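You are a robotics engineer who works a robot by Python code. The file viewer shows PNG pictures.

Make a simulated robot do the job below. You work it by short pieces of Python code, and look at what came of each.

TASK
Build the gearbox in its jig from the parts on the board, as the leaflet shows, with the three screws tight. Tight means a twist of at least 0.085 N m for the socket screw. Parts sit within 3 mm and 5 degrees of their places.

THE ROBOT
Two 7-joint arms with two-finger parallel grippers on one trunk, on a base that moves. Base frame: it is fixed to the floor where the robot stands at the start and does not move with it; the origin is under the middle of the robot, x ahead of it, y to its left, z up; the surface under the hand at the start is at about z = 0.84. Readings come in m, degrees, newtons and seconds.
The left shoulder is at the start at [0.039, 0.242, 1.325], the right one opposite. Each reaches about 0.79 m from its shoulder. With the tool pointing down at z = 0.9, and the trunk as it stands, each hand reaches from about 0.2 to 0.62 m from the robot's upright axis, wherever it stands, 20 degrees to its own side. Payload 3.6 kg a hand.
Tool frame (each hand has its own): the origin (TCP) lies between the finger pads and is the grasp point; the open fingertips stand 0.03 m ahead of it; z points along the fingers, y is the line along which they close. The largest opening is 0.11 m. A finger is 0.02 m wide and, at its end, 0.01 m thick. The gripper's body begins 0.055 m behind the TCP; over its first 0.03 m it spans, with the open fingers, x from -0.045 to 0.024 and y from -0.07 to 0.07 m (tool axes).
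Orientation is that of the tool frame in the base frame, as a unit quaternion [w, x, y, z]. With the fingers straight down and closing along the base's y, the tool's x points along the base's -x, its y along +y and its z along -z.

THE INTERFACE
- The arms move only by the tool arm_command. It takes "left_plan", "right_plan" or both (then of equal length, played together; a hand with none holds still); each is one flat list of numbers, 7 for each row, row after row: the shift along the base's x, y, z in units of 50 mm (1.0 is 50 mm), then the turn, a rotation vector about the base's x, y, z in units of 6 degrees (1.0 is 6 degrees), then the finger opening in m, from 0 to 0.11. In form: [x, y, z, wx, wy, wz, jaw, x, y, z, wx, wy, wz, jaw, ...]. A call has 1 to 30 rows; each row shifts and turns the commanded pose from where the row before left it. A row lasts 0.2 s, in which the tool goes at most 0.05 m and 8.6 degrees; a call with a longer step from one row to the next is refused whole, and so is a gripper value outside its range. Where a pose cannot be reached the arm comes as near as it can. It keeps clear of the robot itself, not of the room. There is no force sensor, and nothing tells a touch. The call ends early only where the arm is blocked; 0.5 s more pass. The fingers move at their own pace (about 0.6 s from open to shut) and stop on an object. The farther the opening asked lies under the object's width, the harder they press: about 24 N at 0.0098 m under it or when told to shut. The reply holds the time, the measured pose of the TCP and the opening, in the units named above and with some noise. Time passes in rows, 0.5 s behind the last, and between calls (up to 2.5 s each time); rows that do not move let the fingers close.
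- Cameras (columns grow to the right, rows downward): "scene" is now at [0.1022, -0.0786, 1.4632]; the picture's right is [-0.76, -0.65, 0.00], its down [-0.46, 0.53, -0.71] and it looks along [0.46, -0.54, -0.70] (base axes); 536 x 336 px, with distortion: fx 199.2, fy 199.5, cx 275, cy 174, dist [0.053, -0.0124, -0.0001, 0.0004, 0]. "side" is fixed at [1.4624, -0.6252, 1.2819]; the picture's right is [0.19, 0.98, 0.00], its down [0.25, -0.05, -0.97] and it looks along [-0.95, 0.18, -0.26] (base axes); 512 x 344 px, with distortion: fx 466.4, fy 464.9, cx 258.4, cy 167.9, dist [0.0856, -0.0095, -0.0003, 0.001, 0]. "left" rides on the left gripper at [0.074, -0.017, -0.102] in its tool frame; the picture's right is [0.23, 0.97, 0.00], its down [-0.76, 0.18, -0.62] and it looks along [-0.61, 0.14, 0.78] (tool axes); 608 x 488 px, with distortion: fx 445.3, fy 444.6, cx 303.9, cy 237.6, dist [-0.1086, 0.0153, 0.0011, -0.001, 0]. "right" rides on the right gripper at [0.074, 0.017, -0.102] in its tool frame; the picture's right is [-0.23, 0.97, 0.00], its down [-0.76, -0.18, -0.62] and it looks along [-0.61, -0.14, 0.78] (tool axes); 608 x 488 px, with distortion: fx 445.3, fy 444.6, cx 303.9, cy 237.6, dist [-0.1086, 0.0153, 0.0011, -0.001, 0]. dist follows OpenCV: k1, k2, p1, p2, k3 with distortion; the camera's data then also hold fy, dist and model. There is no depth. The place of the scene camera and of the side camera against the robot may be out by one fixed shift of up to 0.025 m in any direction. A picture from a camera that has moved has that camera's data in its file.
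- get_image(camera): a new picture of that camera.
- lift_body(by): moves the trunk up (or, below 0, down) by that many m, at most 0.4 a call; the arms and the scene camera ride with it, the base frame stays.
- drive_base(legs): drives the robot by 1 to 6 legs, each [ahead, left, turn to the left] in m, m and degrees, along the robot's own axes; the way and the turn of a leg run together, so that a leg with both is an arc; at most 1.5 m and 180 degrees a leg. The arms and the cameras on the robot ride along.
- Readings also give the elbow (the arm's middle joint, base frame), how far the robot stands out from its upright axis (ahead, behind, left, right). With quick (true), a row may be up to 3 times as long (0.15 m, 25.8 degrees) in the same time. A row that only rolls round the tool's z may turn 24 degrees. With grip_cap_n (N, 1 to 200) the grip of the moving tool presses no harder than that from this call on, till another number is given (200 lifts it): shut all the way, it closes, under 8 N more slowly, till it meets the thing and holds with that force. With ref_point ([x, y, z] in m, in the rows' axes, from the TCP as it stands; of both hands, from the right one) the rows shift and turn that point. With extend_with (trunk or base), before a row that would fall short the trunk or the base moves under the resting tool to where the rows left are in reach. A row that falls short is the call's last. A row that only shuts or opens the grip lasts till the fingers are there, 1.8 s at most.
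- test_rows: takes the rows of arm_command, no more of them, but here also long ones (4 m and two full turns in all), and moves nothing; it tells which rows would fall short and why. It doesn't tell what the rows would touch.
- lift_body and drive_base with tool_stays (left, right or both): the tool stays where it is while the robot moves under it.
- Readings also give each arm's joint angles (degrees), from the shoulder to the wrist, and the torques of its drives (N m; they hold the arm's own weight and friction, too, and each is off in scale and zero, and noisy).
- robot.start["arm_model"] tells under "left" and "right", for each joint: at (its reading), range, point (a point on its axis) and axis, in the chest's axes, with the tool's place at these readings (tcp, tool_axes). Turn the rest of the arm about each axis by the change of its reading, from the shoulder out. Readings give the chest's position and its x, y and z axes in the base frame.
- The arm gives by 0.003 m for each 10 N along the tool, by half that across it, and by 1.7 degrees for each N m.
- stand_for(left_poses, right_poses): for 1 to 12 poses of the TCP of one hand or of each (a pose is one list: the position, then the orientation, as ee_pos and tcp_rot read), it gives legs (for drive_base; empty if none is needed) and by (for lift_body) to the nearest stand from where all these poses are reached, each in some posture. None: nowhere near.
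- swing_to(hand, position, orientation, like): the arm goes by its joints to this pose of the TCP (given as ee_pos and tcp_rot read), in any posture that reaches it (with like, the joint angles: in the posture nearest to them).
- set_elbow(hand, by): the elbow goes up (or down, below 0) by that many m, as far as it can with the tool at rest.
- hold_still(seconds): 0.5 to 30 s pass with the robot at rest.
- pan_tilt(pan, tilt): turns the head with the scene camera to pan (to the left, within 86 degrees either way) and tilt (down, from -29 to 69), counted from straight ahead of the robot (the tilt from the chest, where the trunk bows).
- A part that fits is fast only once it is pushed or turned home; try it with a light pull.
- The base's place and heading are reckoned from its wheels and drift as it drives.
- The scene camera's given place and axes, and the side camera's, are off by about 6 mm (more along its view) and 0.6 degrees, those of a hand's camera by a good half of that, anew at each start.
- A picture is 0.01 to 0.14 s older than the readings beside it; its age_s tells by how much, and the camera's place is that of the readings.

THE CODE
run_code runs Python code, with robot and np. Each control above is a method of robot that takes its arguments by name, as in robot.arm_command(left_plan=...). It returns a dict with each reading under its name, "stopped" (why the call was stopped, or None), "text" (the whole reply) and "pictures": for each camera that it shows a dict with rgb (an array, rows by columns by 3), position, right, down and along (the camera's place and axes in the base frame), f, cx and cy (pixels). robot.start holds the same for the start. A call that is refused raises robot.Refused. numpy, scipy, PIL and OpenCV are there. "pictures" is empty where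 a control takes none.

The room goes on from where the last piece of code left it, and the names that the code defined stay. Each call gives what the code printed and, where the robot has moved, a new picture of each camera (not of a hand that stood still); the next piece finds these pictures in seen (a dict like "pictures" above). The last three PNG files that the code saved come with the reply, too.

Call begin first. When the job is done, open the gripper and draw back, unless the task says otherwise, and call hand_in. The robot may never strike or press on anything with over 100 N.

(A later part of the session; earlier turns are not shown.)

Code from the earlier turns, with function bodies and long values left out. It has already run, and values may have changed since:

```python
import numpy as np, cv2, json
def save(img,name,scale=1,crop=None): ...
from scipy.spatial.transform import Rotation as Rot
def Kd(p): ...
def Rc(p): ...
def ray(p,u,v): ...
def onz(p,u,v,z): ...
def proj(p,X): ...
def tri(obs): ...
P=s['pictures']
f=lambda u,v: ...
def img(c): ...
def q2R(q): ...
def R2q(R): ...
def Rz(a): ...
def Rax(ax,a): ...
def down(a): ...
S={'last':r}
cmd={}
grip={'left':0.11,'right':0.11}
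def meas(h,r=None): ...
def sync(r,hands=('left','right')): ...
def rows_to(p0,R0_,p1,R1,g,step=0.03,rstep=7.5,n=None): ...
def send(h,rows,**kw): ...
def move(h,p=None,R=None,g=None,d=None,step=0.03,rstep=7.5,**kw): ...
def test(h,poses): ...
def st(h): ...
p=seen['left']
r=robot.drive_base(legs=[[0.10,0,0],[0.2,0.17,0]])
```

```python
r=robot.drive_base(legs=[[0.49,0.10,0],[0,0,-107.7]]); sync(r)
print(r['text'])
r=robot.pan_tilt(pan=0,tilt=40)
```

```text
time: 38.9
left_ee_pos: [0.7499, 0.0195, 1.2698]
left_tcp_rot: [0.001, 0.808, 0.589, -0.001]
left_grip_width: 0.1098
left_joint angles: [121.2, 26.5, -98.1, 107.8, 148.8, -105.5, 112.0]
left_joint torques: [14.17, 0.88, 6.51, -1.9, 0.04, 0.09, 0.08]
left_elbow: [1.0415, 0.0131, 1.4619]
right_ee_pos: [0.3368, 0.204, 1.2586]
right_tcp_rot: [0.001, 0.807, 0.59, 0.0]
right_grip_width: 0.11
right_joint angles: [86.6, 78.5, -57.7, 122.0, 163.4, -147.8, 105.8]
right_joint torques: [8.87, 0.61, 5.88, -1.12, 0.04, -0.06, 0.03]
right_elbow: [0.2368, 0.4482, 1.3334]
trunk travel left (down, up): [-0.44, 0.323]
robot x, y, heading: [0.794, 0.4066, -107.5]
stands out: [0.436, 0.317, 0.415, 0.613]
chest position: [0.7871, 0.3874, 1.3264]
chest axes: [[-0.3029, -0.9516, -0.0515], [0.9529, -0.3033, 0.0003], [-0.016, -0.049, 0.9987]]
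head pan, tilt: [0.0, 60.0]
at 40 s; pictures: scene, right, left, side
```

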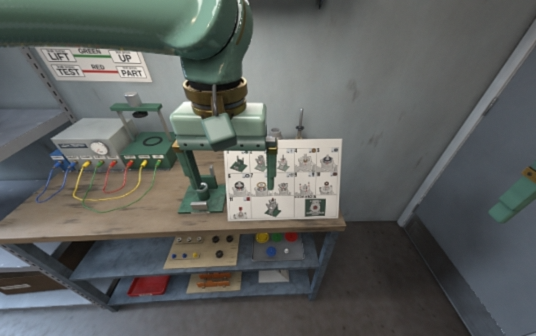

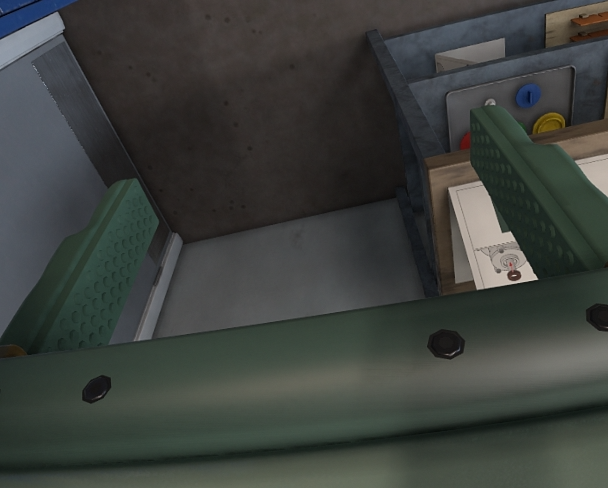

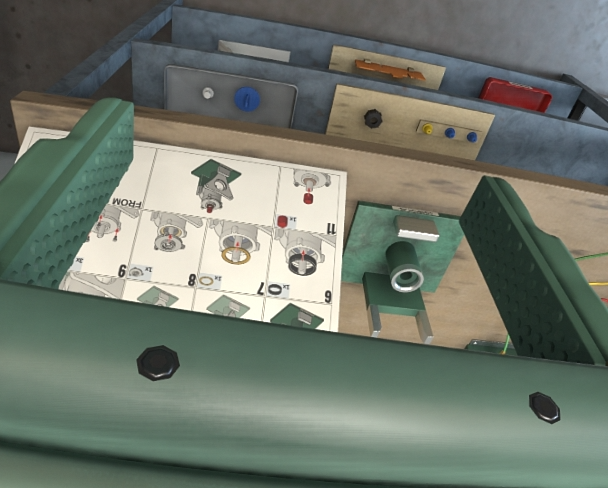

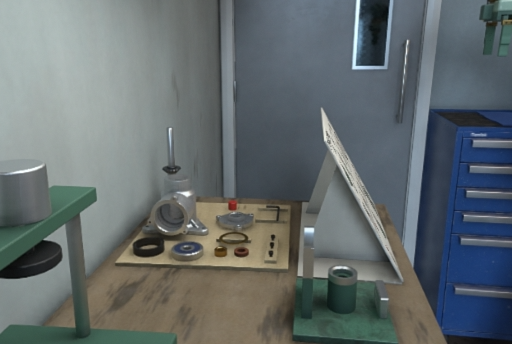

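```python
TA=-107.3; RT=Rz(TA); OT=np.array([0.34,-0.07,0])
def toT(p): return RT.T@(np.array(p,float)-OT)
def toB(p): return RT@np.array(p,float)+OT
def picT(p):
    q=dict(p); q['position']=toT(p['position'])
    for k in('right','down','along'): q[k]=RT.T@np.array(p[k])
    return q
def img(c):
    r=robot.get_image(camera=c); S['last']=r if 'left_ee_pos' in r else S['last']
    p=picT(r['pictures'][c]); p['r']={k:v for k,v in r.items() if k not in('pictures','text')}; return p
def meas(h,r=None):
    r=r or S['last']; return toT(r[h+'_ee_pos']),RT.T@q2R(r[h+'_tcp_rot'])
def conv(rows): return [float(x) for w in rows for x in list(RT@np.array(w[:3]))+list(RT@np.array(w[3:6]))+[w[6]]]
def send(h,rows,**kw):
    r=None
    for i in range(0,len(rows),30):
        ch=rows[i:i+30]
        r=robot.arm_command(**{h+'_plan':conv(ch)},**kw)
        S['last']=r
        p,R=cmd[h]
        for w in ch:
            p=p+np.array(w[:3])*0.05; R=Rot.from_rotvec(np.radians(np.array(w[3:6])*6)).as_matrix()@R
        cmd[h]=(p,R); grip[h]=ch[-1][6]
        extra=r['text'].split('head pan')[-1].split('\n')[1:]
        if extra and not r['stopped']: print('NOTE',extra)
        if r['stopped']:
            print('STOPPED',r['stopped'],extra); sync(r,[h]); raise RuntimeError('stopped')
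    return r
def test(h,poses):
    p0,Ra=cmd[h]; rows=[]
    for p,R in poses:
        rows+=rows_to(p0,Ra,p,R,grip[h],0.12,25); p0,Ra=np.array(p),R
    return robot.test_rows(**{h+'_plan':conv(rows)})['text']
def base():
    x,y,a=S['last']['robot x, y, heading']; return toT([x,y,0])[:2],round(a-TA,2)
sync(r)
CAMP={'left':np.array([0.074,-0.017,-0.102]),'right':np.array([0.074,0.017,-0.102])}
pl=img('left'); tp,tR=meas('left'); print(tR.T@(pl['position']-tp), tR.T@Rc(pl))
CAMR={'left':tR.T@Rc(pl)}
pr=img('right'); tp,tR=meas('right'); print(tR.T@(pr['position']-tp), tR.T@Rc(pr)); CAMR['right']=tR.T@Rc(pr)
def lookpose(h,target,R,dist,uv=(300,150)):
    d=CAMR[h]@np.array([(uv[0]-303.9)/445,(uv[1]-237.6)/445,1]); d/=np.linalg.norm(d)
    return np.array(target)-R@d*dist-R@CAMP[h]
print(base(),cmd['left'][0],cmd['right'][0])
Rl=Rax([0,1,0],-37)@down(-8)
pp=lookpose('left',[0.10,0.24,0.98],Rl,0.40); print(pp,test('left',[(pp,Rl)]))
```

```text
[ 0.073  -0.016  -0.1025] [[ 0.2252 -0.763  -0.6059]
 [ 0.9743  0.175   0.1417]
 [-0.0022 -0.6222  0.7828]]
[ 0.075   0.0173 -0.1023] [[-0.2283 -0.7611 -0.6071]
 [ 0.9736 -0.1778 -0.1431]
 [ 0.001  -0.6238  0.7816]]
(array([-0.59  ,  0.2917]), -0.1) [-0.2091  0.3661  1.2692] [-0.2594 -0.0839  1.2594]
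[-0.1384  0.2332  1.1175] every row is in reach
at 40 s; pictures: scene, side
```

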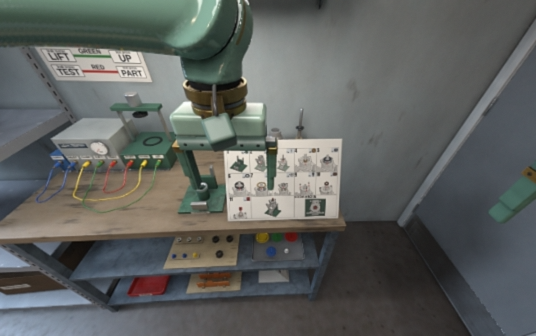

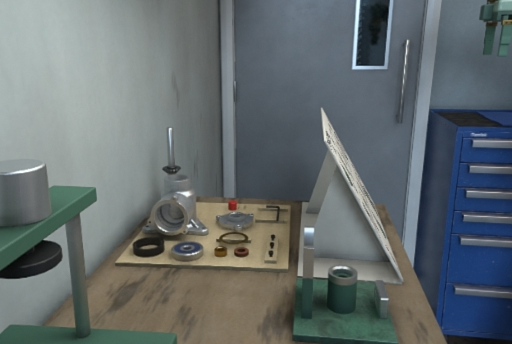

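```python
move('left',pp,Rl); st('left')
p=img('left'); save(p['rgb'][::-1,::-1],'a.png',2)
L0=p
```

```text
left p [-0.1382  0.2324  1.1196] err mm [ 0.2 -0.7  2.1] rot [ 0.4   0.31 -0.13] w 0.1098 J [102.7, 0.0, -109.7, 101.2, 87.4, -93.8, 129.2] t 42.2
at 42 s; pictures: scene, left, side, a.png
```

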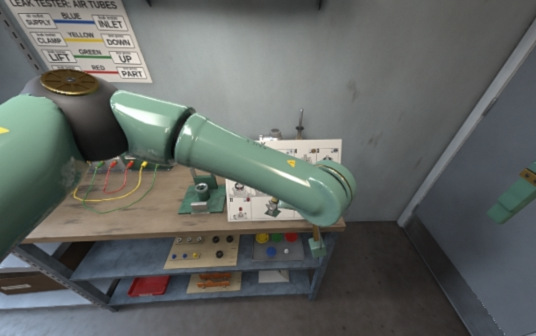

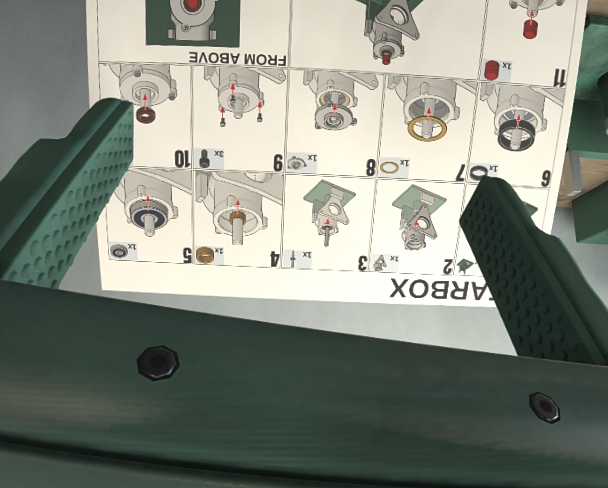

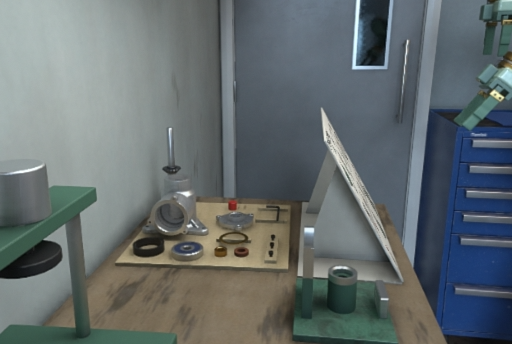

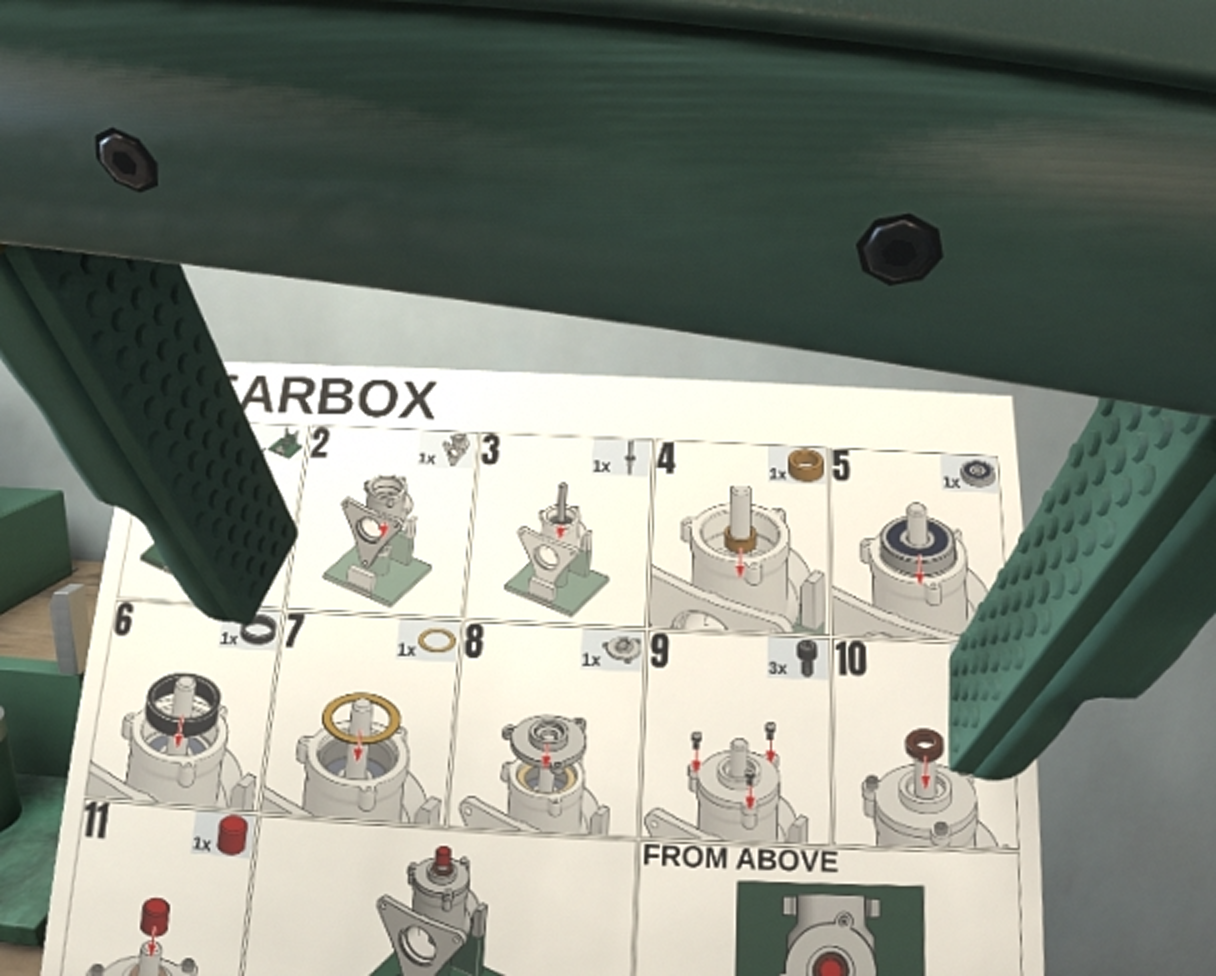

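```python
def leafpt(y,t): return np.array([0.035+0.14*t,y,0.84+0.28*t])
LP={}
def rect(p,y0,y1,t0,t1,res=0.00025):
    ys=np.arange(y1,y0,-res); ts=np.arange(t1,t0,-res/0.313)
    Y,Tt=np.meshgrid(ys,ts); X=np.stack([0.035+0.14*Tt,Y,0.84+0.28*Tt],-1).reshape(-1,3)
    uv=projf(p,X).reshape(Y.shape+(2,)).astype(np.float32)
    return cv2.remap(p['rgb'],uv[...,0],uv[...,1],cv2.INTER_CUBIC)
def projf(p,X):
    c=(np.atleast_2d(X)-p['position'])@Rc(p); x=c[:,0]/c[:,2]; y=c[:,1]/c[:,2]
    k1,k2,p1,p2,k3=p['dist']; r2=x*x+y*y; f=1+k1*r2+k2*r2*r2
    return np.stack([(x*f+2*p1*x*y+p2*(r2+2*x*x))*p['f']+p['cx'],(y*f+p1*(r2+2*y*y)+2*p2*x*y)*p['fy']+p['cy']],1)
proj=projf
for n,(y,t) in dict(a=(0.33,0.76),b=(0.24,0.76),c=(0.24,0.17)).items():
    pp=lookpose('left',leafpt(y,t),Rl,0.22); move('left',pp,Rl); st('left')
    LP[n]=img('left'); save(LP[n]['rgb'][::-1,::-1],n+'.png',3,(100,170,520,488))
```

```text
left p [0.067  0.3295 1.1114] err mm [ 1.9  0.4 -0.9] rot [ 0.32  0.22 -0.16] w 0.1098 J [92.4, 7.3, -102.8, 61.9, 80.9, -70.5, 78.2] t 45.0
left p [0.0645 0.2418 1.1123] err mm [-0.6  2.6  0. ] rot [ 0.32  0.22 -0.16] w 0.1098 J [89.3, -10.6, -99.8, 40.8, 82.1, -71.7, 74.0] t 46.2
left p [-0.0199  0.2395  0.9471] err mm [-2.4  0.3  0. ] rot [ 0.32  0.22 -0.16] w 0.1098 J [77.4, -7.2, -114.5, 56.8, 64.2, -65.4, 99.8] t 48.2
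at 48 s; pictures: scene, left, side, a.png, b.png, c.png
```

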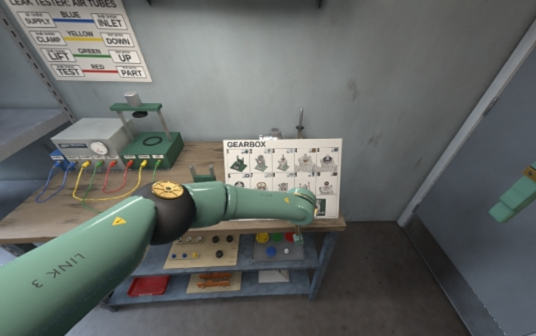

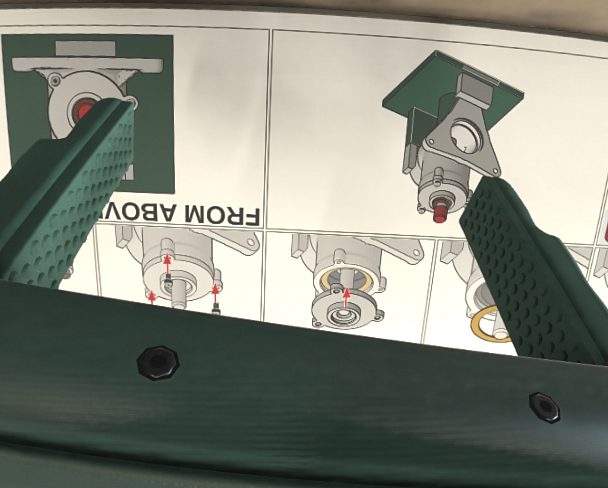

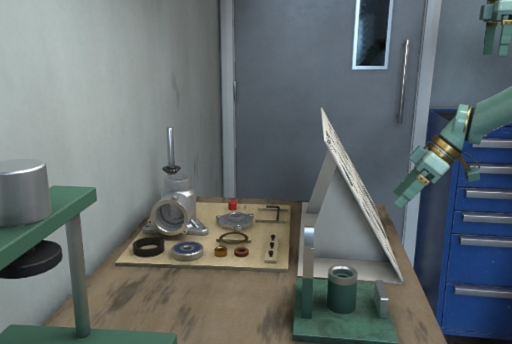

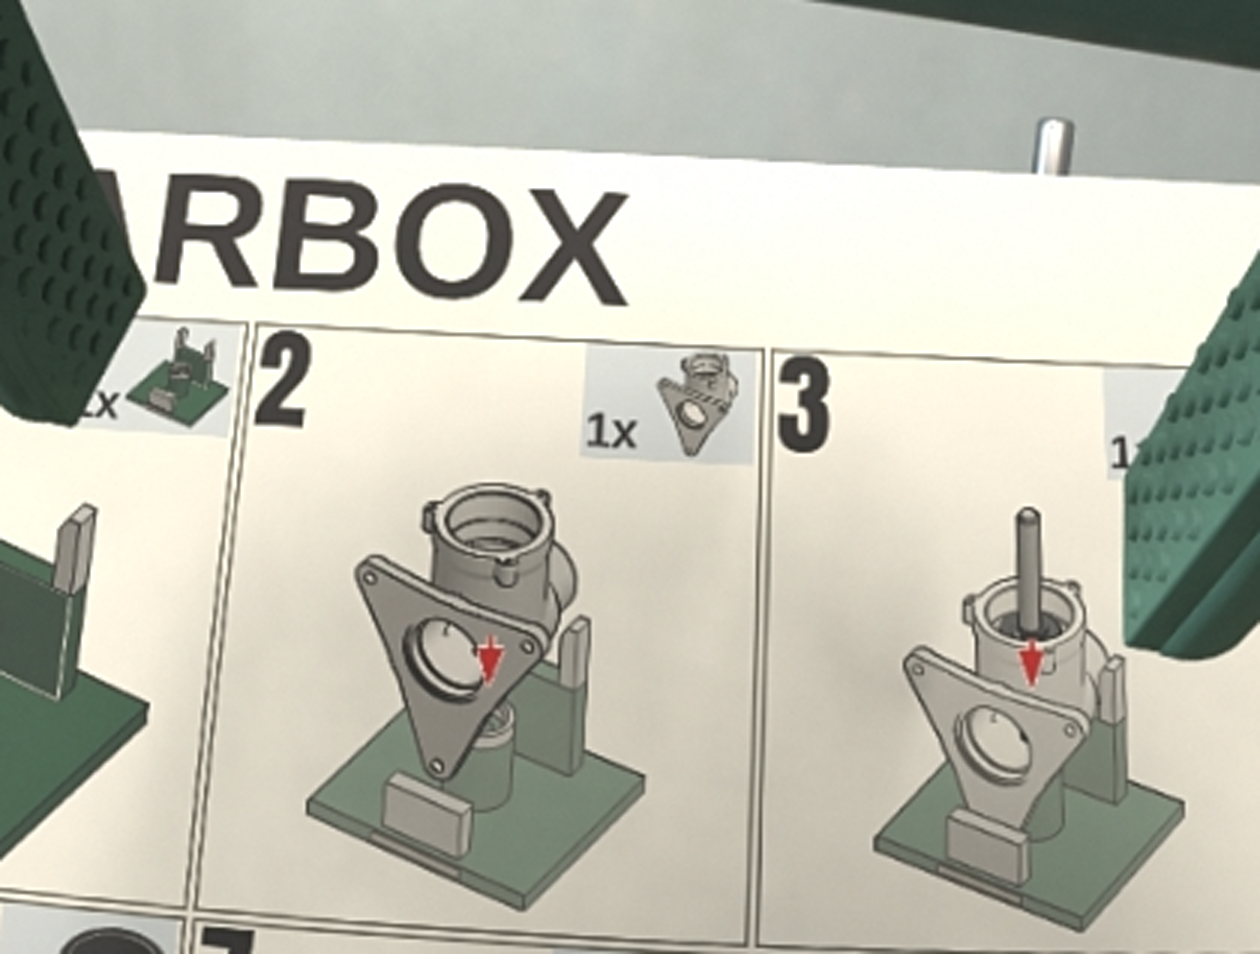

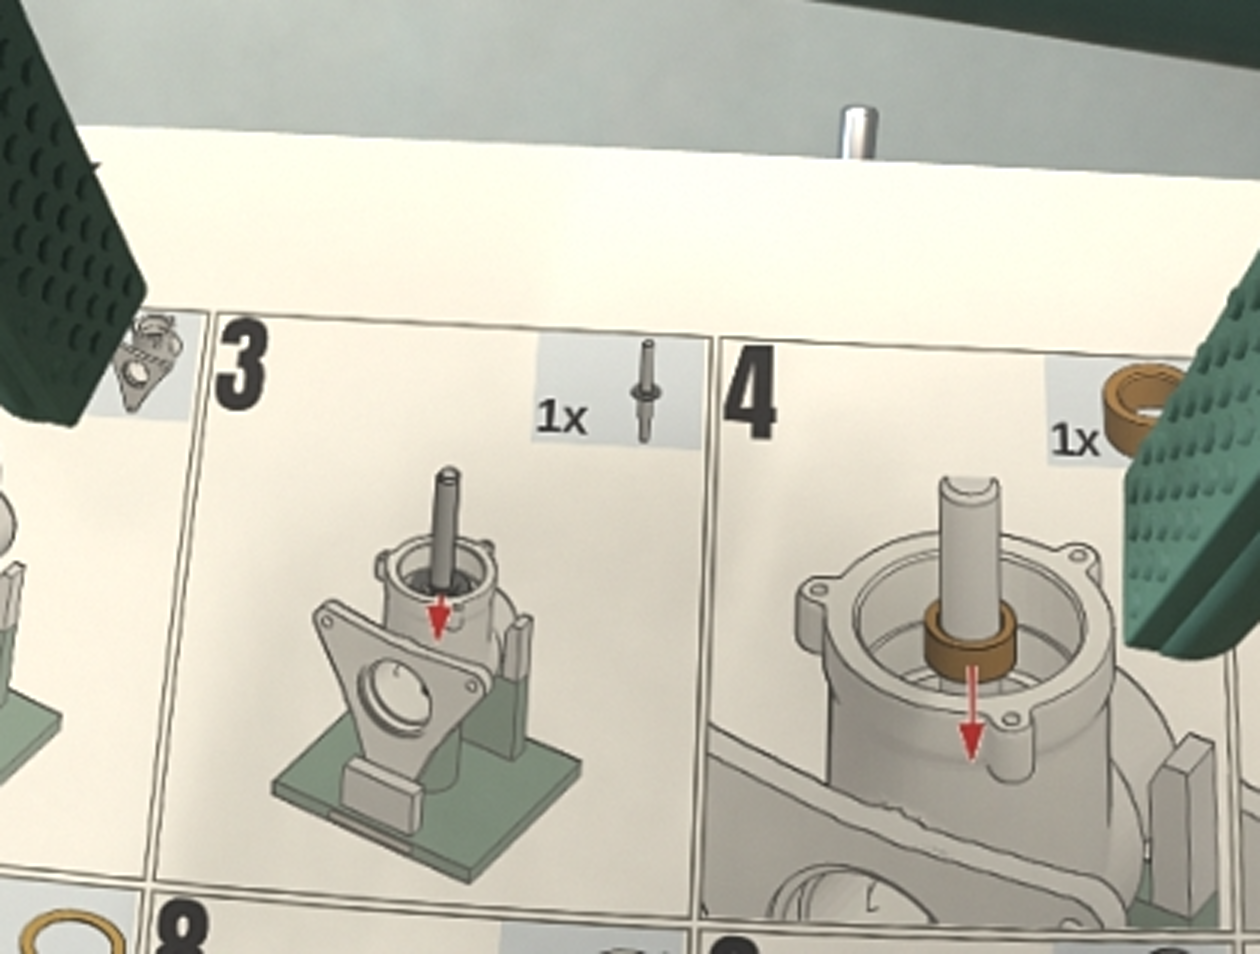

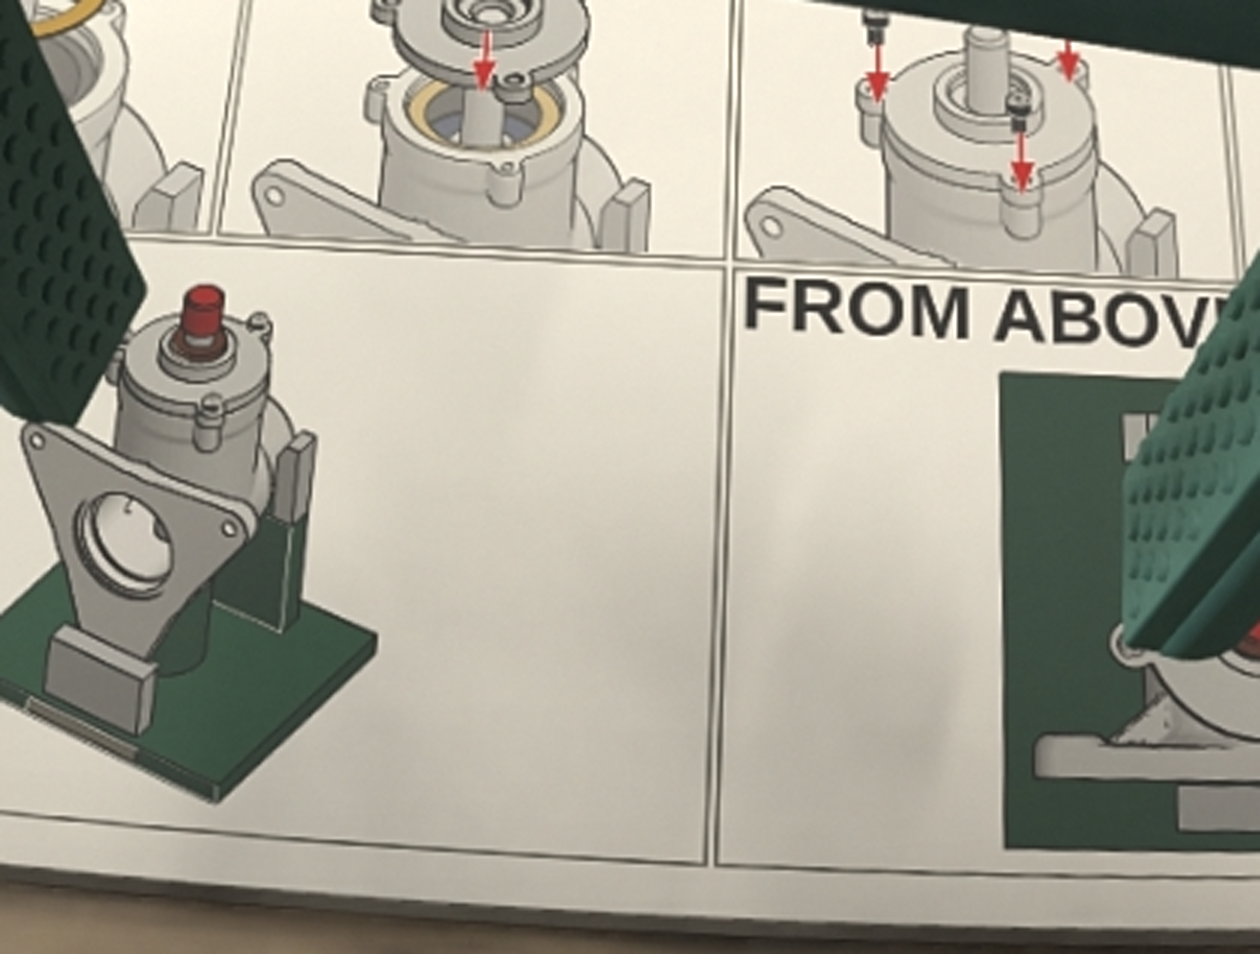

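```python
print(test('left',[(lookpose('left',leafpt(0.12,0.2),Rl,0.22),Rl),(lookpose('left',leafpt(0.12,0.6),Rl,0.24),Rl)]))
for n,(y,t,d) in dict(a=(0.12,0.2,0.22),b=(0.13,0.58,0.24),c=(0.32,0.46,0.24)).items():
    pp=lookpose('left',leafpt(y,t),Rl,d); move('left',pp,Rl); st('left')
    LP[n+'2']=img('left'); save(LP[n+'2']['rgb'][::-1,::-1],n+'.png',3,(100,170,520,488))
```

```text
left hand would fall short: row 2, 3, 4 (row 2: joint 2 at its end (1 is at the shoulder); short by 0.051 m and 0.0 degrees; no clear posture reaches the last pose from here; it does with the base 0.1 m ahead and 0.0 to the left; with extend_with the robot looks for a place from which the rows are in reach)
left p [-0.0139  0.1723  0.9511] err mm [-0.6 53.1 -4.4] rot [ 0.02  0.2  -0.26] w 0.1098 J [68.7, -23.8, -102.6, 28.0, 60.0, -62.7, 83.8] t 49.5
left p [0.0193 0.1815 1.0648] err mm [-2.6 52.9 -5.8] rot [ 0.02  0.2  -0.26] w 0.1098 J [80.3, -17.4, -91.8, 40.0, 68.0, -76.8, 82.1] t 50.8
left p [0.004  0.3718 1.0331] err mm [-1.1 53.3 -3.9] rot [ 0.05  0.12 -0.08] w 0.1098 J [78.6, 20.6, -95.2, 83.4, 62.9, -77.5, 90.3] t 52.7
at 53 s; pictures: scene, left, side, a.png, b.png, c.png
```

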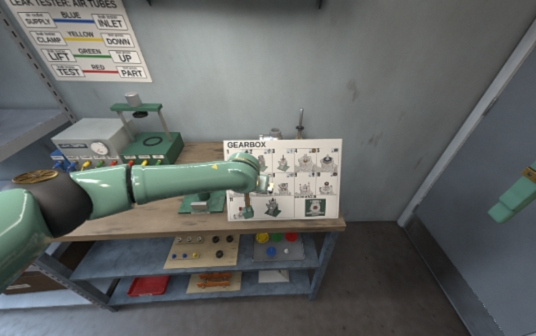

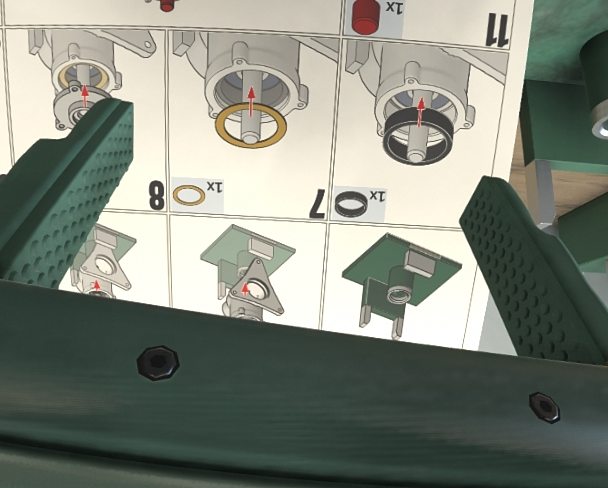

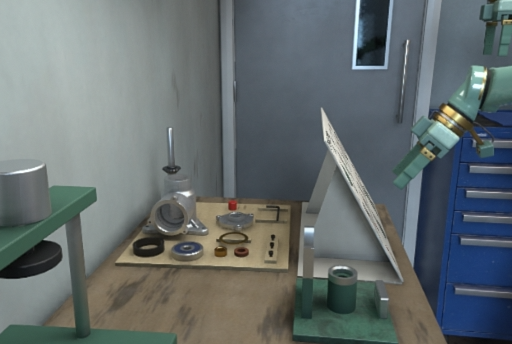

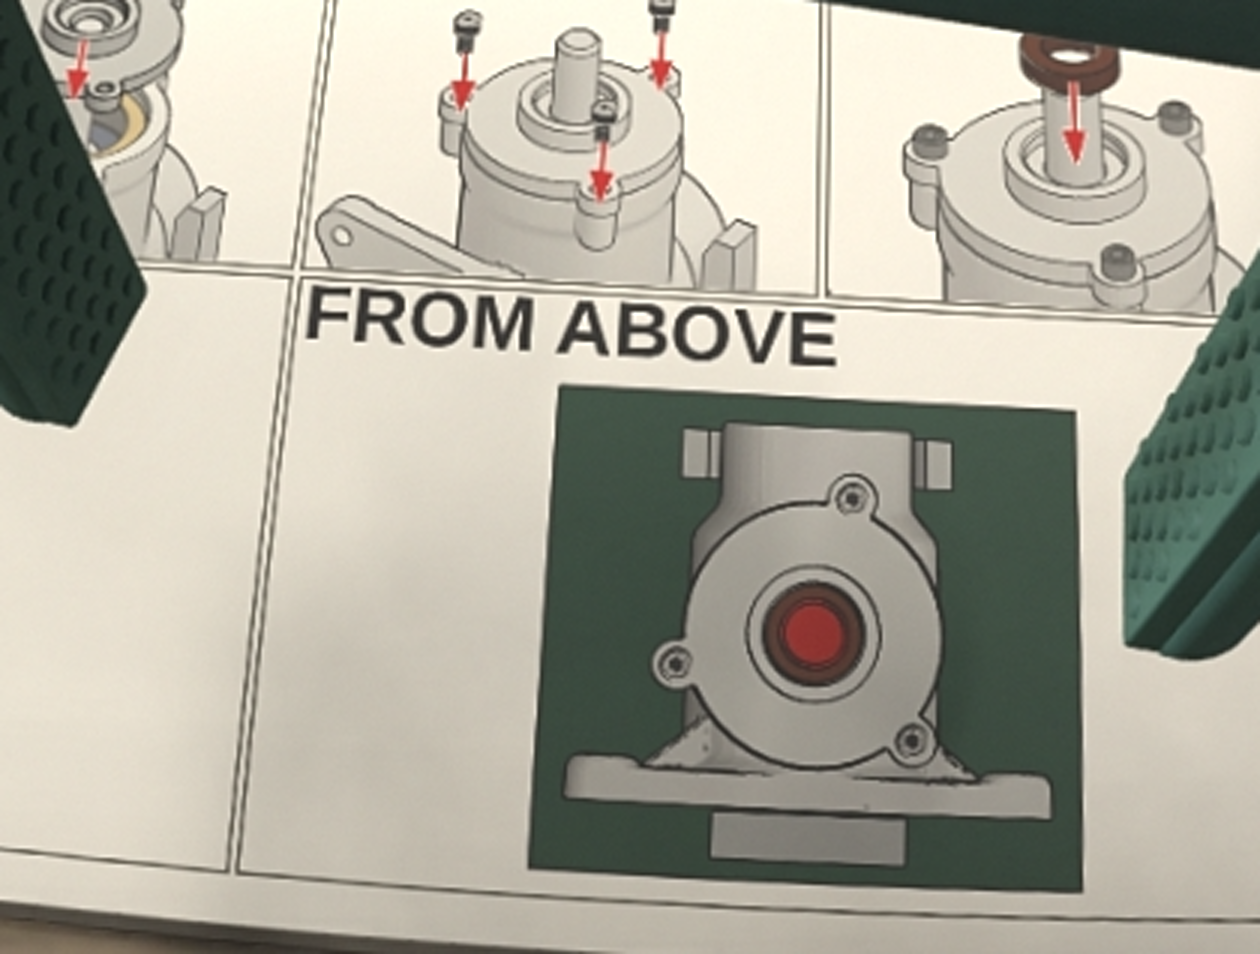

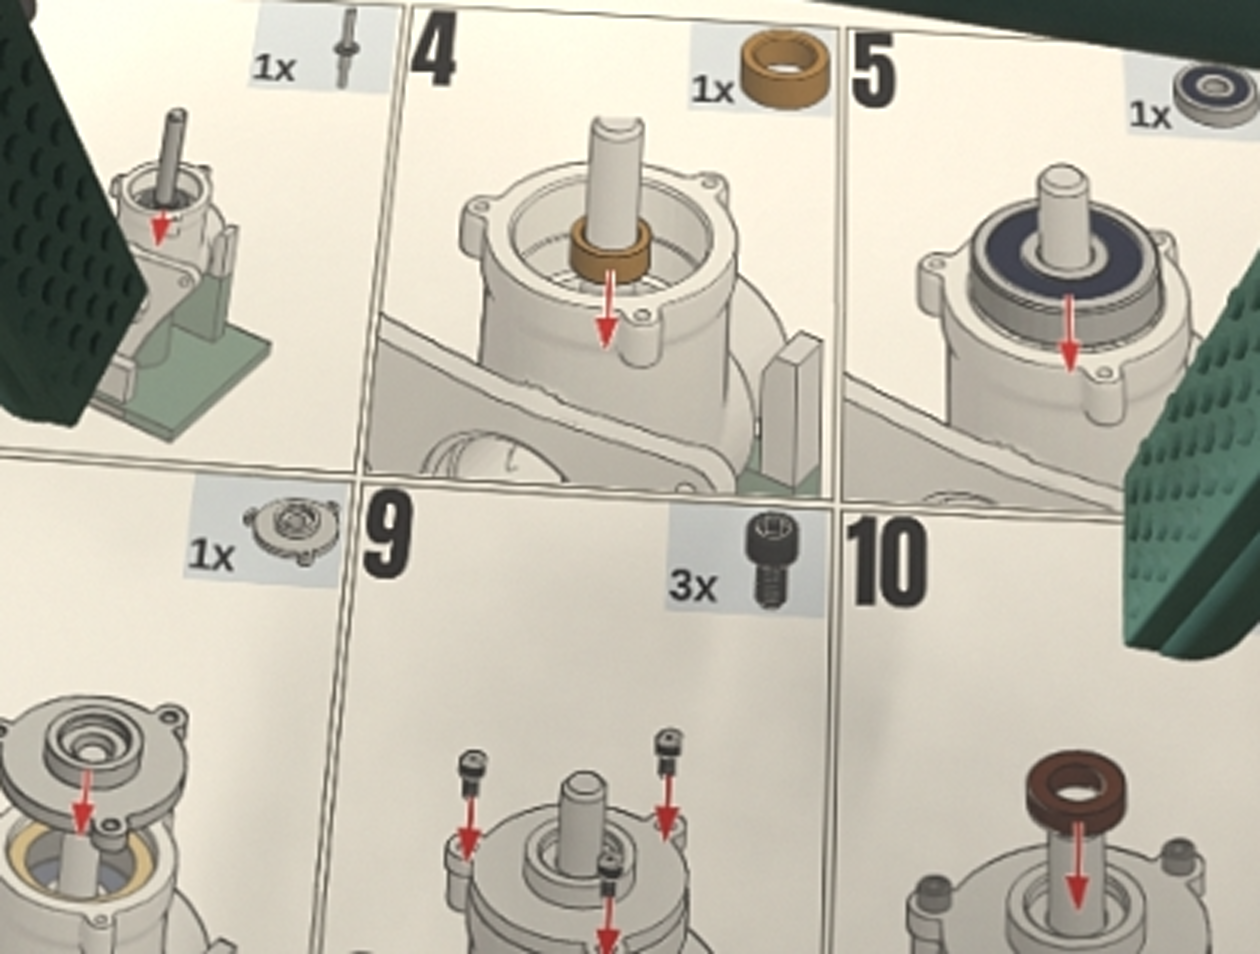

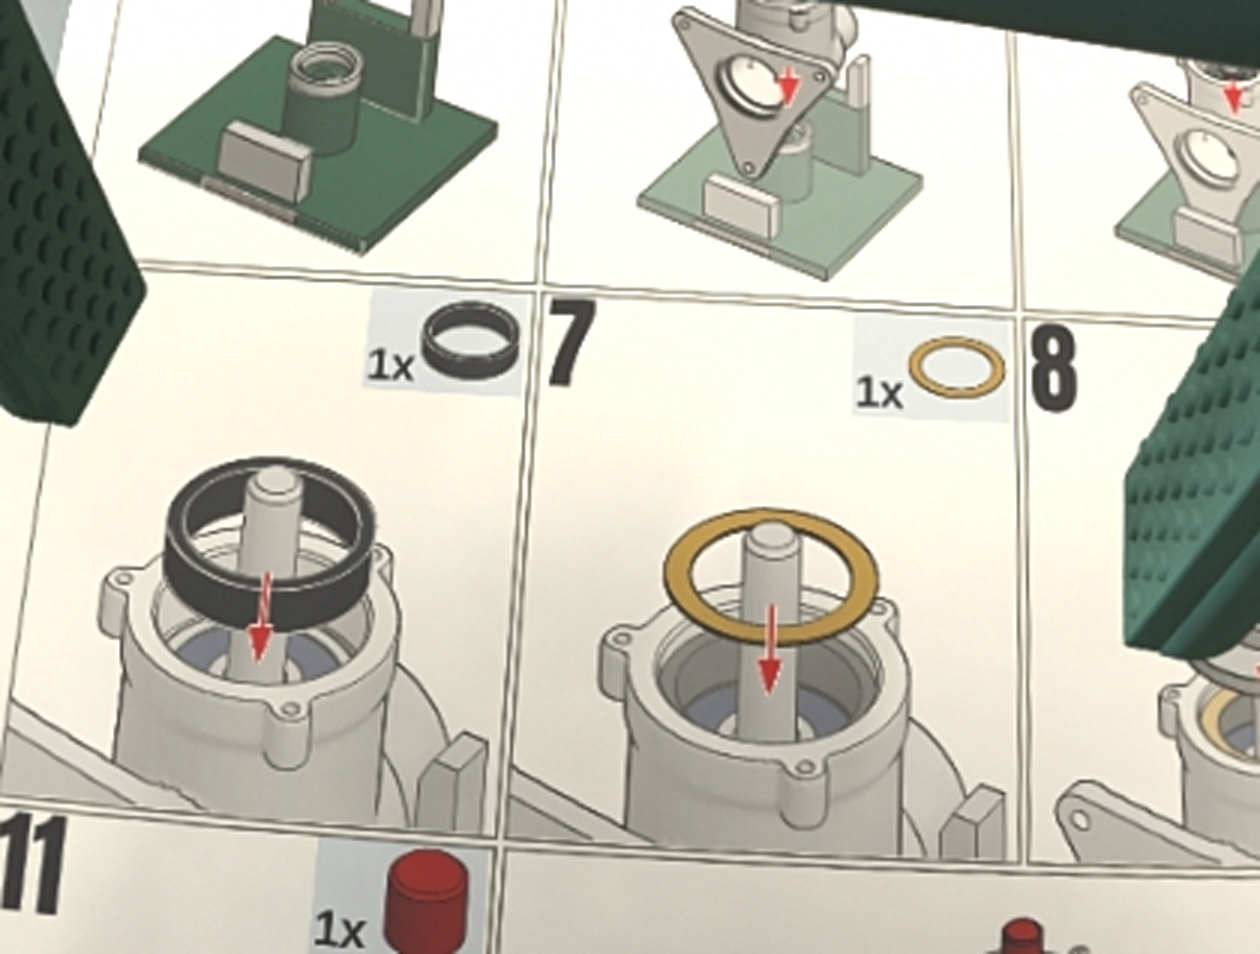

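```python
import time
sync(S['last'])
def send(h,rows,tol=0.008,**kw):
    r=None
    for i in range(0,len(rows),30):
        ch=rows[i:i+30]
        r=robot.arm_command(**{h+'_plan':conv(ch)},**kw)
        S['last']=r
        p,R=cmd[h]
        for w in ch:
            p=p+np.array(w[:3])*0.05; R=Rot.from_rotvec(np.radians(np.array(w[3:6])*6)).as_matrix()@R
        cmd[h]=(p,R); grip[h]=ch[-1][6]
        pm,Rm=meas(h); ea=np.degrees(Rot.from_matrix(Rm@R.T).magnitude())
        extra=[l for l in r['text'].split('\n') if l.split(':')[0] not in r]
        if extra: print('NOTE',extra)
        if r['stopped'] or any('short' in e for e in extra):
            print('STOPPED',r['stopped'],pm-p,ea); sync(r,[h]); raise RuntimeError('stopped')
        if np.linalg.norm(pm-p)>tol or ea>4:
            print('DEVIATION',pm-p,ea,r['text']); raise RuntimeError('deviation')
    return r
move('left',[-0.12,0.45,1.27],down(0)); st('left')
for by in (-0.1,-0.1,0.2,0.15,-0.15):
    if by==-0.1 and 0: continue
    r=robot.lift_body(by=by); sync(r)
    print(by,toT(r['chest position'])-np.r_[base()[0],0],RT.T@np.array(r['chest axes'][2]),r['trunk travel left (down, up)'],r['stands out'],cmd['left'][0],r['stopped'])
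```

```text
left p [-0.1206  0.4511  1.2705] err mm [-0.6  1.1  0.5] rot [-0.07 -0.09  0.15] w 0.1098 J [112.9, 34.1, -93.7, 92.9, 147.2, -119.2, 100.1] t 55.1
-0.1 [0.0424 0.0005 1.2282] [ 0.1124 -0.0007  0.9937] [-0.34, 0.423] [0.521, 0.317, 0.469, 0.616] [-0.1212  0.452   1.1702] None
-0.1 [ 0.0745 -0.001   1.1305] [ 0.2031 -0.0013  0.9792] [-0.242, 0.521] [0.521, 0.317, 0.478, 0.619] [-0.1206  0.451   1.0694] None
0.2 [ 0.0212 -0.0003  1.3335] [ 0.049  -0.0004  0.9988] [-0.446, 0.317] [0.522, 0.317, 0.458, 0.612] [-0.1214  0.4523  1.269 ] None
0.15 [ 0.0054 -0.0012  1.4803] [ 0.0083 -0.0002  1.    ] [-0.596, 0.167] [0.522, 0.317, 0.451, 0.609] [-0.1196  0.4516  1.4198] None
-0.15 [ 0.0189 -0.0008  1.3362] [ 0.0473 -0.0003  0.9989] [-0.446, 0.317] [0.521, 0.317, 0.458, 0.612] [-0.1209  0.4511  1.2712] None
at 67 s; pictures: scene, left, side
```

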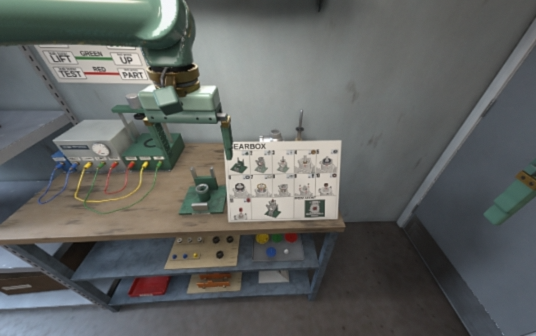

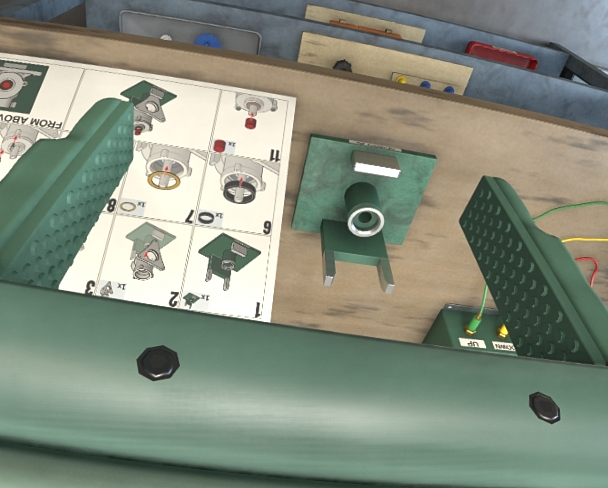

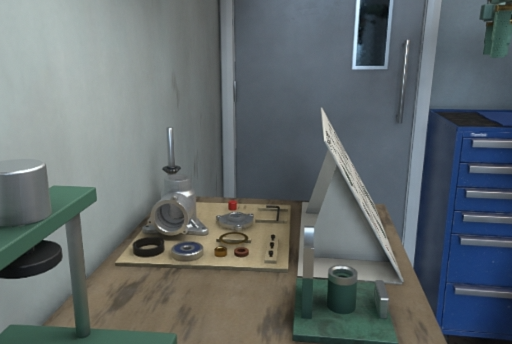

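```python
from scipy.optimize import least_squares
AM=robot.start['arm_model']
def rod(a,t):
    K=np.array([[0,-a[2],a[1]],[a[2],0,-a[0]],[-a[1],a[0],0]]); return np.eye(3)+np.sin(t)*K+(1-np.cos(t))*K@K
AX={h:np.array(AM[h]['axis'])/np.linalg.norm(AM[h]['axis'],axis=1)[:,None] for h in AM}
def fk(h,q,ch):
    m=AM[h]; R=ch[1].copy(); t=ch[0].copy(); pts=[]; axs=[]
    for i in range(7):
        pt=np.array(m['point'][i]); pts.append(R@pt+t); axs.append(R@AX[h][i])
        Ri=rod(AX[h][i],np.radians(q[i]-m['at'][i])); t=t+R@(pt-Ri@pt); R=R@Ri
    return R@np.array(m['tcp'])+t,R@np.array(m['tool_axes']).T,np.array(pts),np.array(axs)
def chest(r=None):
    r=r or S['last']; return toT(r['chest position']),RT.T@np.array(r['chest axes']).T
def chest_for(x,y,a,z):
    zs=[0.9,1.0,1.1305,1.2282,1.3335,1.4803,1.65]
    dx=np.interp(z,zs,[0.2,0.135,0.0745,0.0424,0.02,0.0054,0]); bw=np.interp(z,zs,[0.55,0.37,0.2045,0.1126,0.049,0.008,0])
    return np.array([x,y,z])+Rz(a)@[dx,0,0],Rz(a)@rod([0,1,0],bw)
for h in('left','right'):
    p_,R_,pts,_=fk(h,S['last'][h+'_joint angles'],chest()); pm,Rm=meas(h)
    print(h,p_-pm,np.degrees(Rot.from_matrix(R_@Rm.T).as_rotvec()),pts[3],toT(S['last'][h+'_elbow']))
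def ik(h,p,R,ch,q0,it=80,margin=4):
    lim=np.array(AM[h]['range']); lo=lim[:,0]+margin; hi=lim[:,1]-margin; q=np.clip(np.array(q0,float),lo,hi)
    for k in range(it):
        pp,RR,pts,axs=fk(h,q,ch)
        e=np.r_[p-pp,0.2*Rot.from_matrix(R@RR.T).as_rotvec()]
        if np.linalg.norm(e)<2e-4: return q,True
        J=np.vstack([np.cross(axs,pp-pts).T,0.2*axs.T])
        for _ in range(2):
            dq=np.degrees(J.T@np.linalg.solve(J@J.T+2e-4*np.eye(6),e))
            bad=((q<=lo)&(dq<0))|((q>=hi)&(dq>0))
            if not bad.any(): break
            J[:,bad]=0
        m=np.abs(dq).max()
        if m>20: dq*=20/m
        q=np.clip(q+dq,lo,hi)
    return q,False
# leaflet as point cloud
LF=np.array([[0.035+0.14*t,y,0.84+0.28*t] for t in np.linspace(0,1,12) for y in np.linspace(0.015,0.435,22)])
def segd(a,b,P):
    t=np.clip((P-a)@(b-a)/((b-a)@(b-a)),0,1); return np.linalg.norm(P-a-t[:,None]*(b-a),axis=1).min()
def clear(h,q,ch):
    p,R,pts,_=fk(h,q,ch)
    return min(segd(pts[1],pts[3],LF)-0.06,segd(pts[3],pts[4],LF)-0.055,segd(pts[4],pts[5],LF)-0.05,segd(pts[5],p-R[:,2]*0.08,LF)-0.045,
      segd(p+R@[0,-0.06,-0.075],p+R@[0,0.06,-0.075],LF)-0.04, np.linalg.norm(LF-(p+R@(CAMP[h]+[0.01,0,-0.02])),axis=1).min()-0.03)
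def iks(h,p,R,ch,n=20,seed=0):
    rng=np.random.default_rng(seed); lim=np.array(AM[h]['range']); out=[]
    for i in range(n):
        q,ok=ik(h,np.array(p),R,ch,lim[:,0]+rng.random(7)*(lim[:,1]-lim[:,0]),50)
        if ok: out.append((round(clear(h,q,ch),3),np.round(q),np.round(fk(h,q,ch)[2][3],2)))
    return sorted(out,key=lambda x:-x[0])
t0=time.time()
for o in iks('left',[0.13,0.52,1.05],down(0),chest_for(-0.32,0.4,-30,1.33)): print(o)
print(time.time()-t0)
PT={k:picT(v) for k,v in P.items()}
for n,(u,v,z) in dict(red=(598,70,.885),cover=(675,340,.875),shim=(711,548,.865),bear=(535,680,.87),sleeve=(680,665,.865),seal=(769,660,.862),s1=(903,560,.87),s2=(901,634,.87),s3=(897,704,.87),keytip=(927,322,.865),keyb=(935,78,.865),keys=(848,76,.865),neck=(262,515,0.99),ear1=(320,168,.865),ear2=(530,475,.865)).items():
    print(n,onz(PT['right'],u/3,v/3,z))
```

```text
left [ 0.0002 -0.0006  0.0012] [ 0.0154 -0.1255 -0.0254] [-0.3032  0.6748  1.4657] [-0.3044  0.6748  1.4645]
right [-0.0004 -0.0001  0.0009] [-0.0902 -0.0505  0.0267] [-0.4746 -0.2535  1.3544] [-0.4716 -0.2517  1.3554]
(np.float64(0.011), array([ -49.,  118.,   24.,  128., -113.,   65., -110.]), array([0.09, 0.75, 1.4 ]))
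(np.float64(0.011), array([  43.,   73.,  -53.,  128., -142.,  108., -134.]), array([0.06, 0.8 , 1.25]))
(np.float64(0.011), array([ -40.,  143.,    2.,  128.,  -92.,   32., -101.]), array([0.09, 0.66, 1.49]))
(np.float64(0.011), array([-42., 128.,  12., 128., 102., -51., 102.]), array([0.1 , 0.72, 1.45]))
(np.float64(0.011), array([ 122.,   69., -143.,  128., -119.,   75., -115.]), array([0.09, 0.77, 1.37]))
(np.float64(0.011), array([  14.,   53.,  -13.,  128.,  120., -147.,  130.]), array([0.01, 0.77, 1.14]))
(np.float64(0.011), array([ 122.,   69., -143.,  128.,  103.,  -75.,  108.]), array([0.09, 0.77, 1.37]))
1.1439857482910156
red [0.3965 0.1147 0.885 ]
cover [0.3745 0.2153 0.875 ]
shim [0.3635 0.3147 0.865 ]
bear [0.4463 0.3888 0.87  ]
sleeve [0.3791 0.3792 0.865 ]
seal [0.3382 0.3756 0.862 ]
s1 [0.2804 0.3119 0.87  ]
s2 [0.2786 0.3509 0.87  ]
s3 [0.2778 0.391  0.87  ]
keytip [0.2783 0.2056 0.865 ]
keyb [0.2825 0.1147 0.865 ]
keys [0.313  0.1162 0.865 ]
neck [0.4938 0.2329 0.99  ]
ear1 [0.5062 0.1583 0.865 ]
ear2 [0.4391 0.2836 0.865 ]
at 67 s; pictures: none, as the robot has not moved
```

```python
A=[]
for i in range(6):
    p=img('left'); r_=p['r']
    tp,tR=meas('left',r_)
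    print(r_['time'],tp,tR.T@(p['position']-tp),np.degrees(Rot.from_matrix(tR.T@Rc(p)).as_rotvec()),r_['left_joint angles'],r_['left_joint torques'])
print(list(r_.keys()))
for i in range(4):
    r=robot.hold_still(seconds=0.5); S['last']=r; p=img('left'); tp,tR=meas('left',p['r']); print(r['time'],meas('left',r)[0],tp,tR.T@(p['position']-tp),np.degrees(Rot.from_matrix(tR.T@Rc(p)).as_rotvec()),r['left_tcp_rot'],r['robot x, y, heading'])
```

```text
Traceback (most recent call last):
  File "code19", line 5, in <module>
    tp,tR=meas('left',r_)
          ~~~~^^^^^^^^^^^
  File "code13", line 13, in meas
    r=r or S['last']; return toT(r[h+'_ee_pos']),RT.T@q2R(r[h+'_tcp_rot'])
                                 ~^^^^^^^^^^^^^
KeyError: 'left_ee_pos'
at 67 s; pictures: none, as the robot has not moved
```

```python
print(r_, robot.get_image(camera='left')['text'])
for i in range(8):
    r=robot.hold_still(seconds=0.5); S['last']=r; p=img('left'); tp,tR=meas('left',r); print(r['time'],tp,p['position'],tR.T@(p['position']-tp),np.degrees(Rot.from_matrix(tR.T@Rc(p)).as_rotvec()),r['left_tcp_rot'],r['robot x, y, heading'])
```

```text
{'stopped': None, 'taken': ''} taken
67.2 [-0.1204  0.4514  1.2691] [-0.1939  0.433   1.3715] [ 0.0739 -0.018  -0.1022] [-32.6678 -25.7652  73.9225] [0.0, 0.805, 0.594, 0.002] [0.794, 0.4066, -107.4]
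67.7 [-0.1203  0.4514  1.269 ] [-0.1934  0.4344  1.373 ] [ 0.0736 -0.0165 -0.1038] [-32.5736 -25.8442  73.8628] [0.0, 0.805, 0.594, 0.002] [0.794, 0.4066, -107.4]
68.2 [-0.1202  0.4514  1.269 ] [-0.1933  0.4344  1.373 ] [ 0.0735 -0.0166 -0.1038] [-32.5682 -25.8402  73.8639] [0.0, 0.805, 0.594, 0.002] [0.794, 0.4066, -107.4]
68.8 [-0.1202  0.4514  1.2689] [-0.1933  0.4345  1.373 ] [ 0.0736 -0.0165 -0.1039] [-32.5667 -25.839   73.864 ] [0.0, 0.805, 0.594, 0.002] [0.794, 0.4066, -107.4]
69.3 [-0.1202  0.4514  1.2689] [-0.1933  0.4344  1.3729] [ 0.0735 -0.0166 -0.1038] [-32.5652 -25.8404  73.8603] [0.0, 0.805, 0.594, 0.002] [0.794, 0.4066, -107.4]
69.8 [-0.1202  0.4514  1.2689] [-0.1933  0.4344  1.3729] [ 0.0735 -0.0166 -0.1038] [-32.5667 -25.839   73.864 ] [0.0, 0.805, 0.594, 0.002] [0.794, 0.4066, -107.4]
70.3 [-0.1202  0.4514  1.2689] [-0.1933  0.4344  1.3729] [ 0.0735 -0.0166 -0.1038] [-32.5667 -25.839   73.864 ] [0.0, 0.805, 0.594, 0.002] [0.794, 0.4066, -107.4]
70.8 [-0.1202  0.4514  1.2689] [-0.1933  0.4344  1.3729] [ 0.0735 -0.0166 -0.1038] [-32.5667 -25.839   73.864 ] [0.0, 0.805, 0.594, 0.002] [0.794, 0.4066, -107.4]
at 71 s; pictures: scene, side
```

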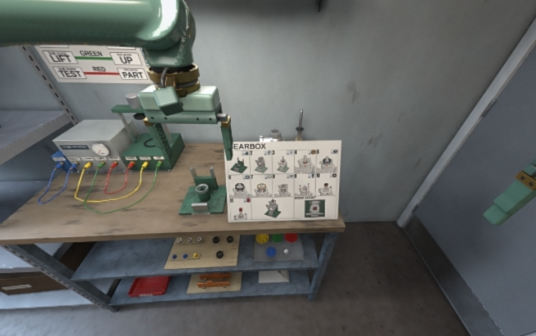

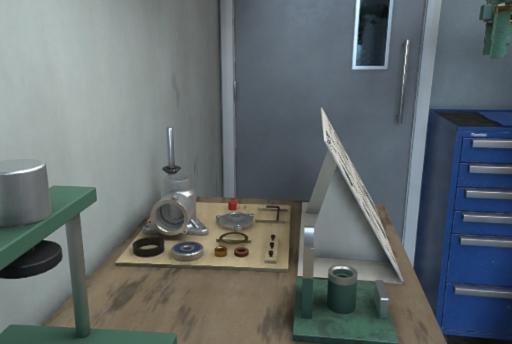

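```python
def drive_to(x,y,a,**kw):
    b,h0=base(); d=Rz(-h0)[:2,:2]@(np.array([x,y])-b); da=a-h0
    legs=[]
    if np.linalg.norm(d)>0.003: legs.append([float(d[0]),float(d[1]),0])
    if abs(da)>0.5: legs.append([0,0,float(da)])
    r=robot.drive_base(legs=legs,**kw); sync(r)
    print('base',base(),r['stopped'],r['stands out'],[l for l in r['text'].split('\n') if l.split(':')[0] not in r])
    return r
drive_to(-0.45,0.45,-45)
drive_to(-0.35,0.45,-45)
r=robot.pan_tilt(pan=45,tilt=45)
st('left');st('right')
```

```text
base (array([-0.4478,  0.4503]), -44.8) None [0.522, 0.322, 0.458, 0.613] []
base (array([-0.3503,  0.4462]), -44.6) None [0.52, 0.325, 0.458, 0.613] []
left p [0.0946 0.2367 1.2705] err mm [0. 0. 0.] rot [0. 0. 0.] w 0.1098 J [122.5, 32.4, -109.0, 93.2, 147.9, -105.3, 89.5] t 76.5
right p [-0.3801 -0.0477  1.2591] err mm [0. 0. 0.] rot [0. 0. 0.] w 0.11 J [100.7, 80.0, -75.3, 122.3, 156.7, -138.6, 97.5] t 76.5
at 78 s; pictures: scene, right, left, side
```

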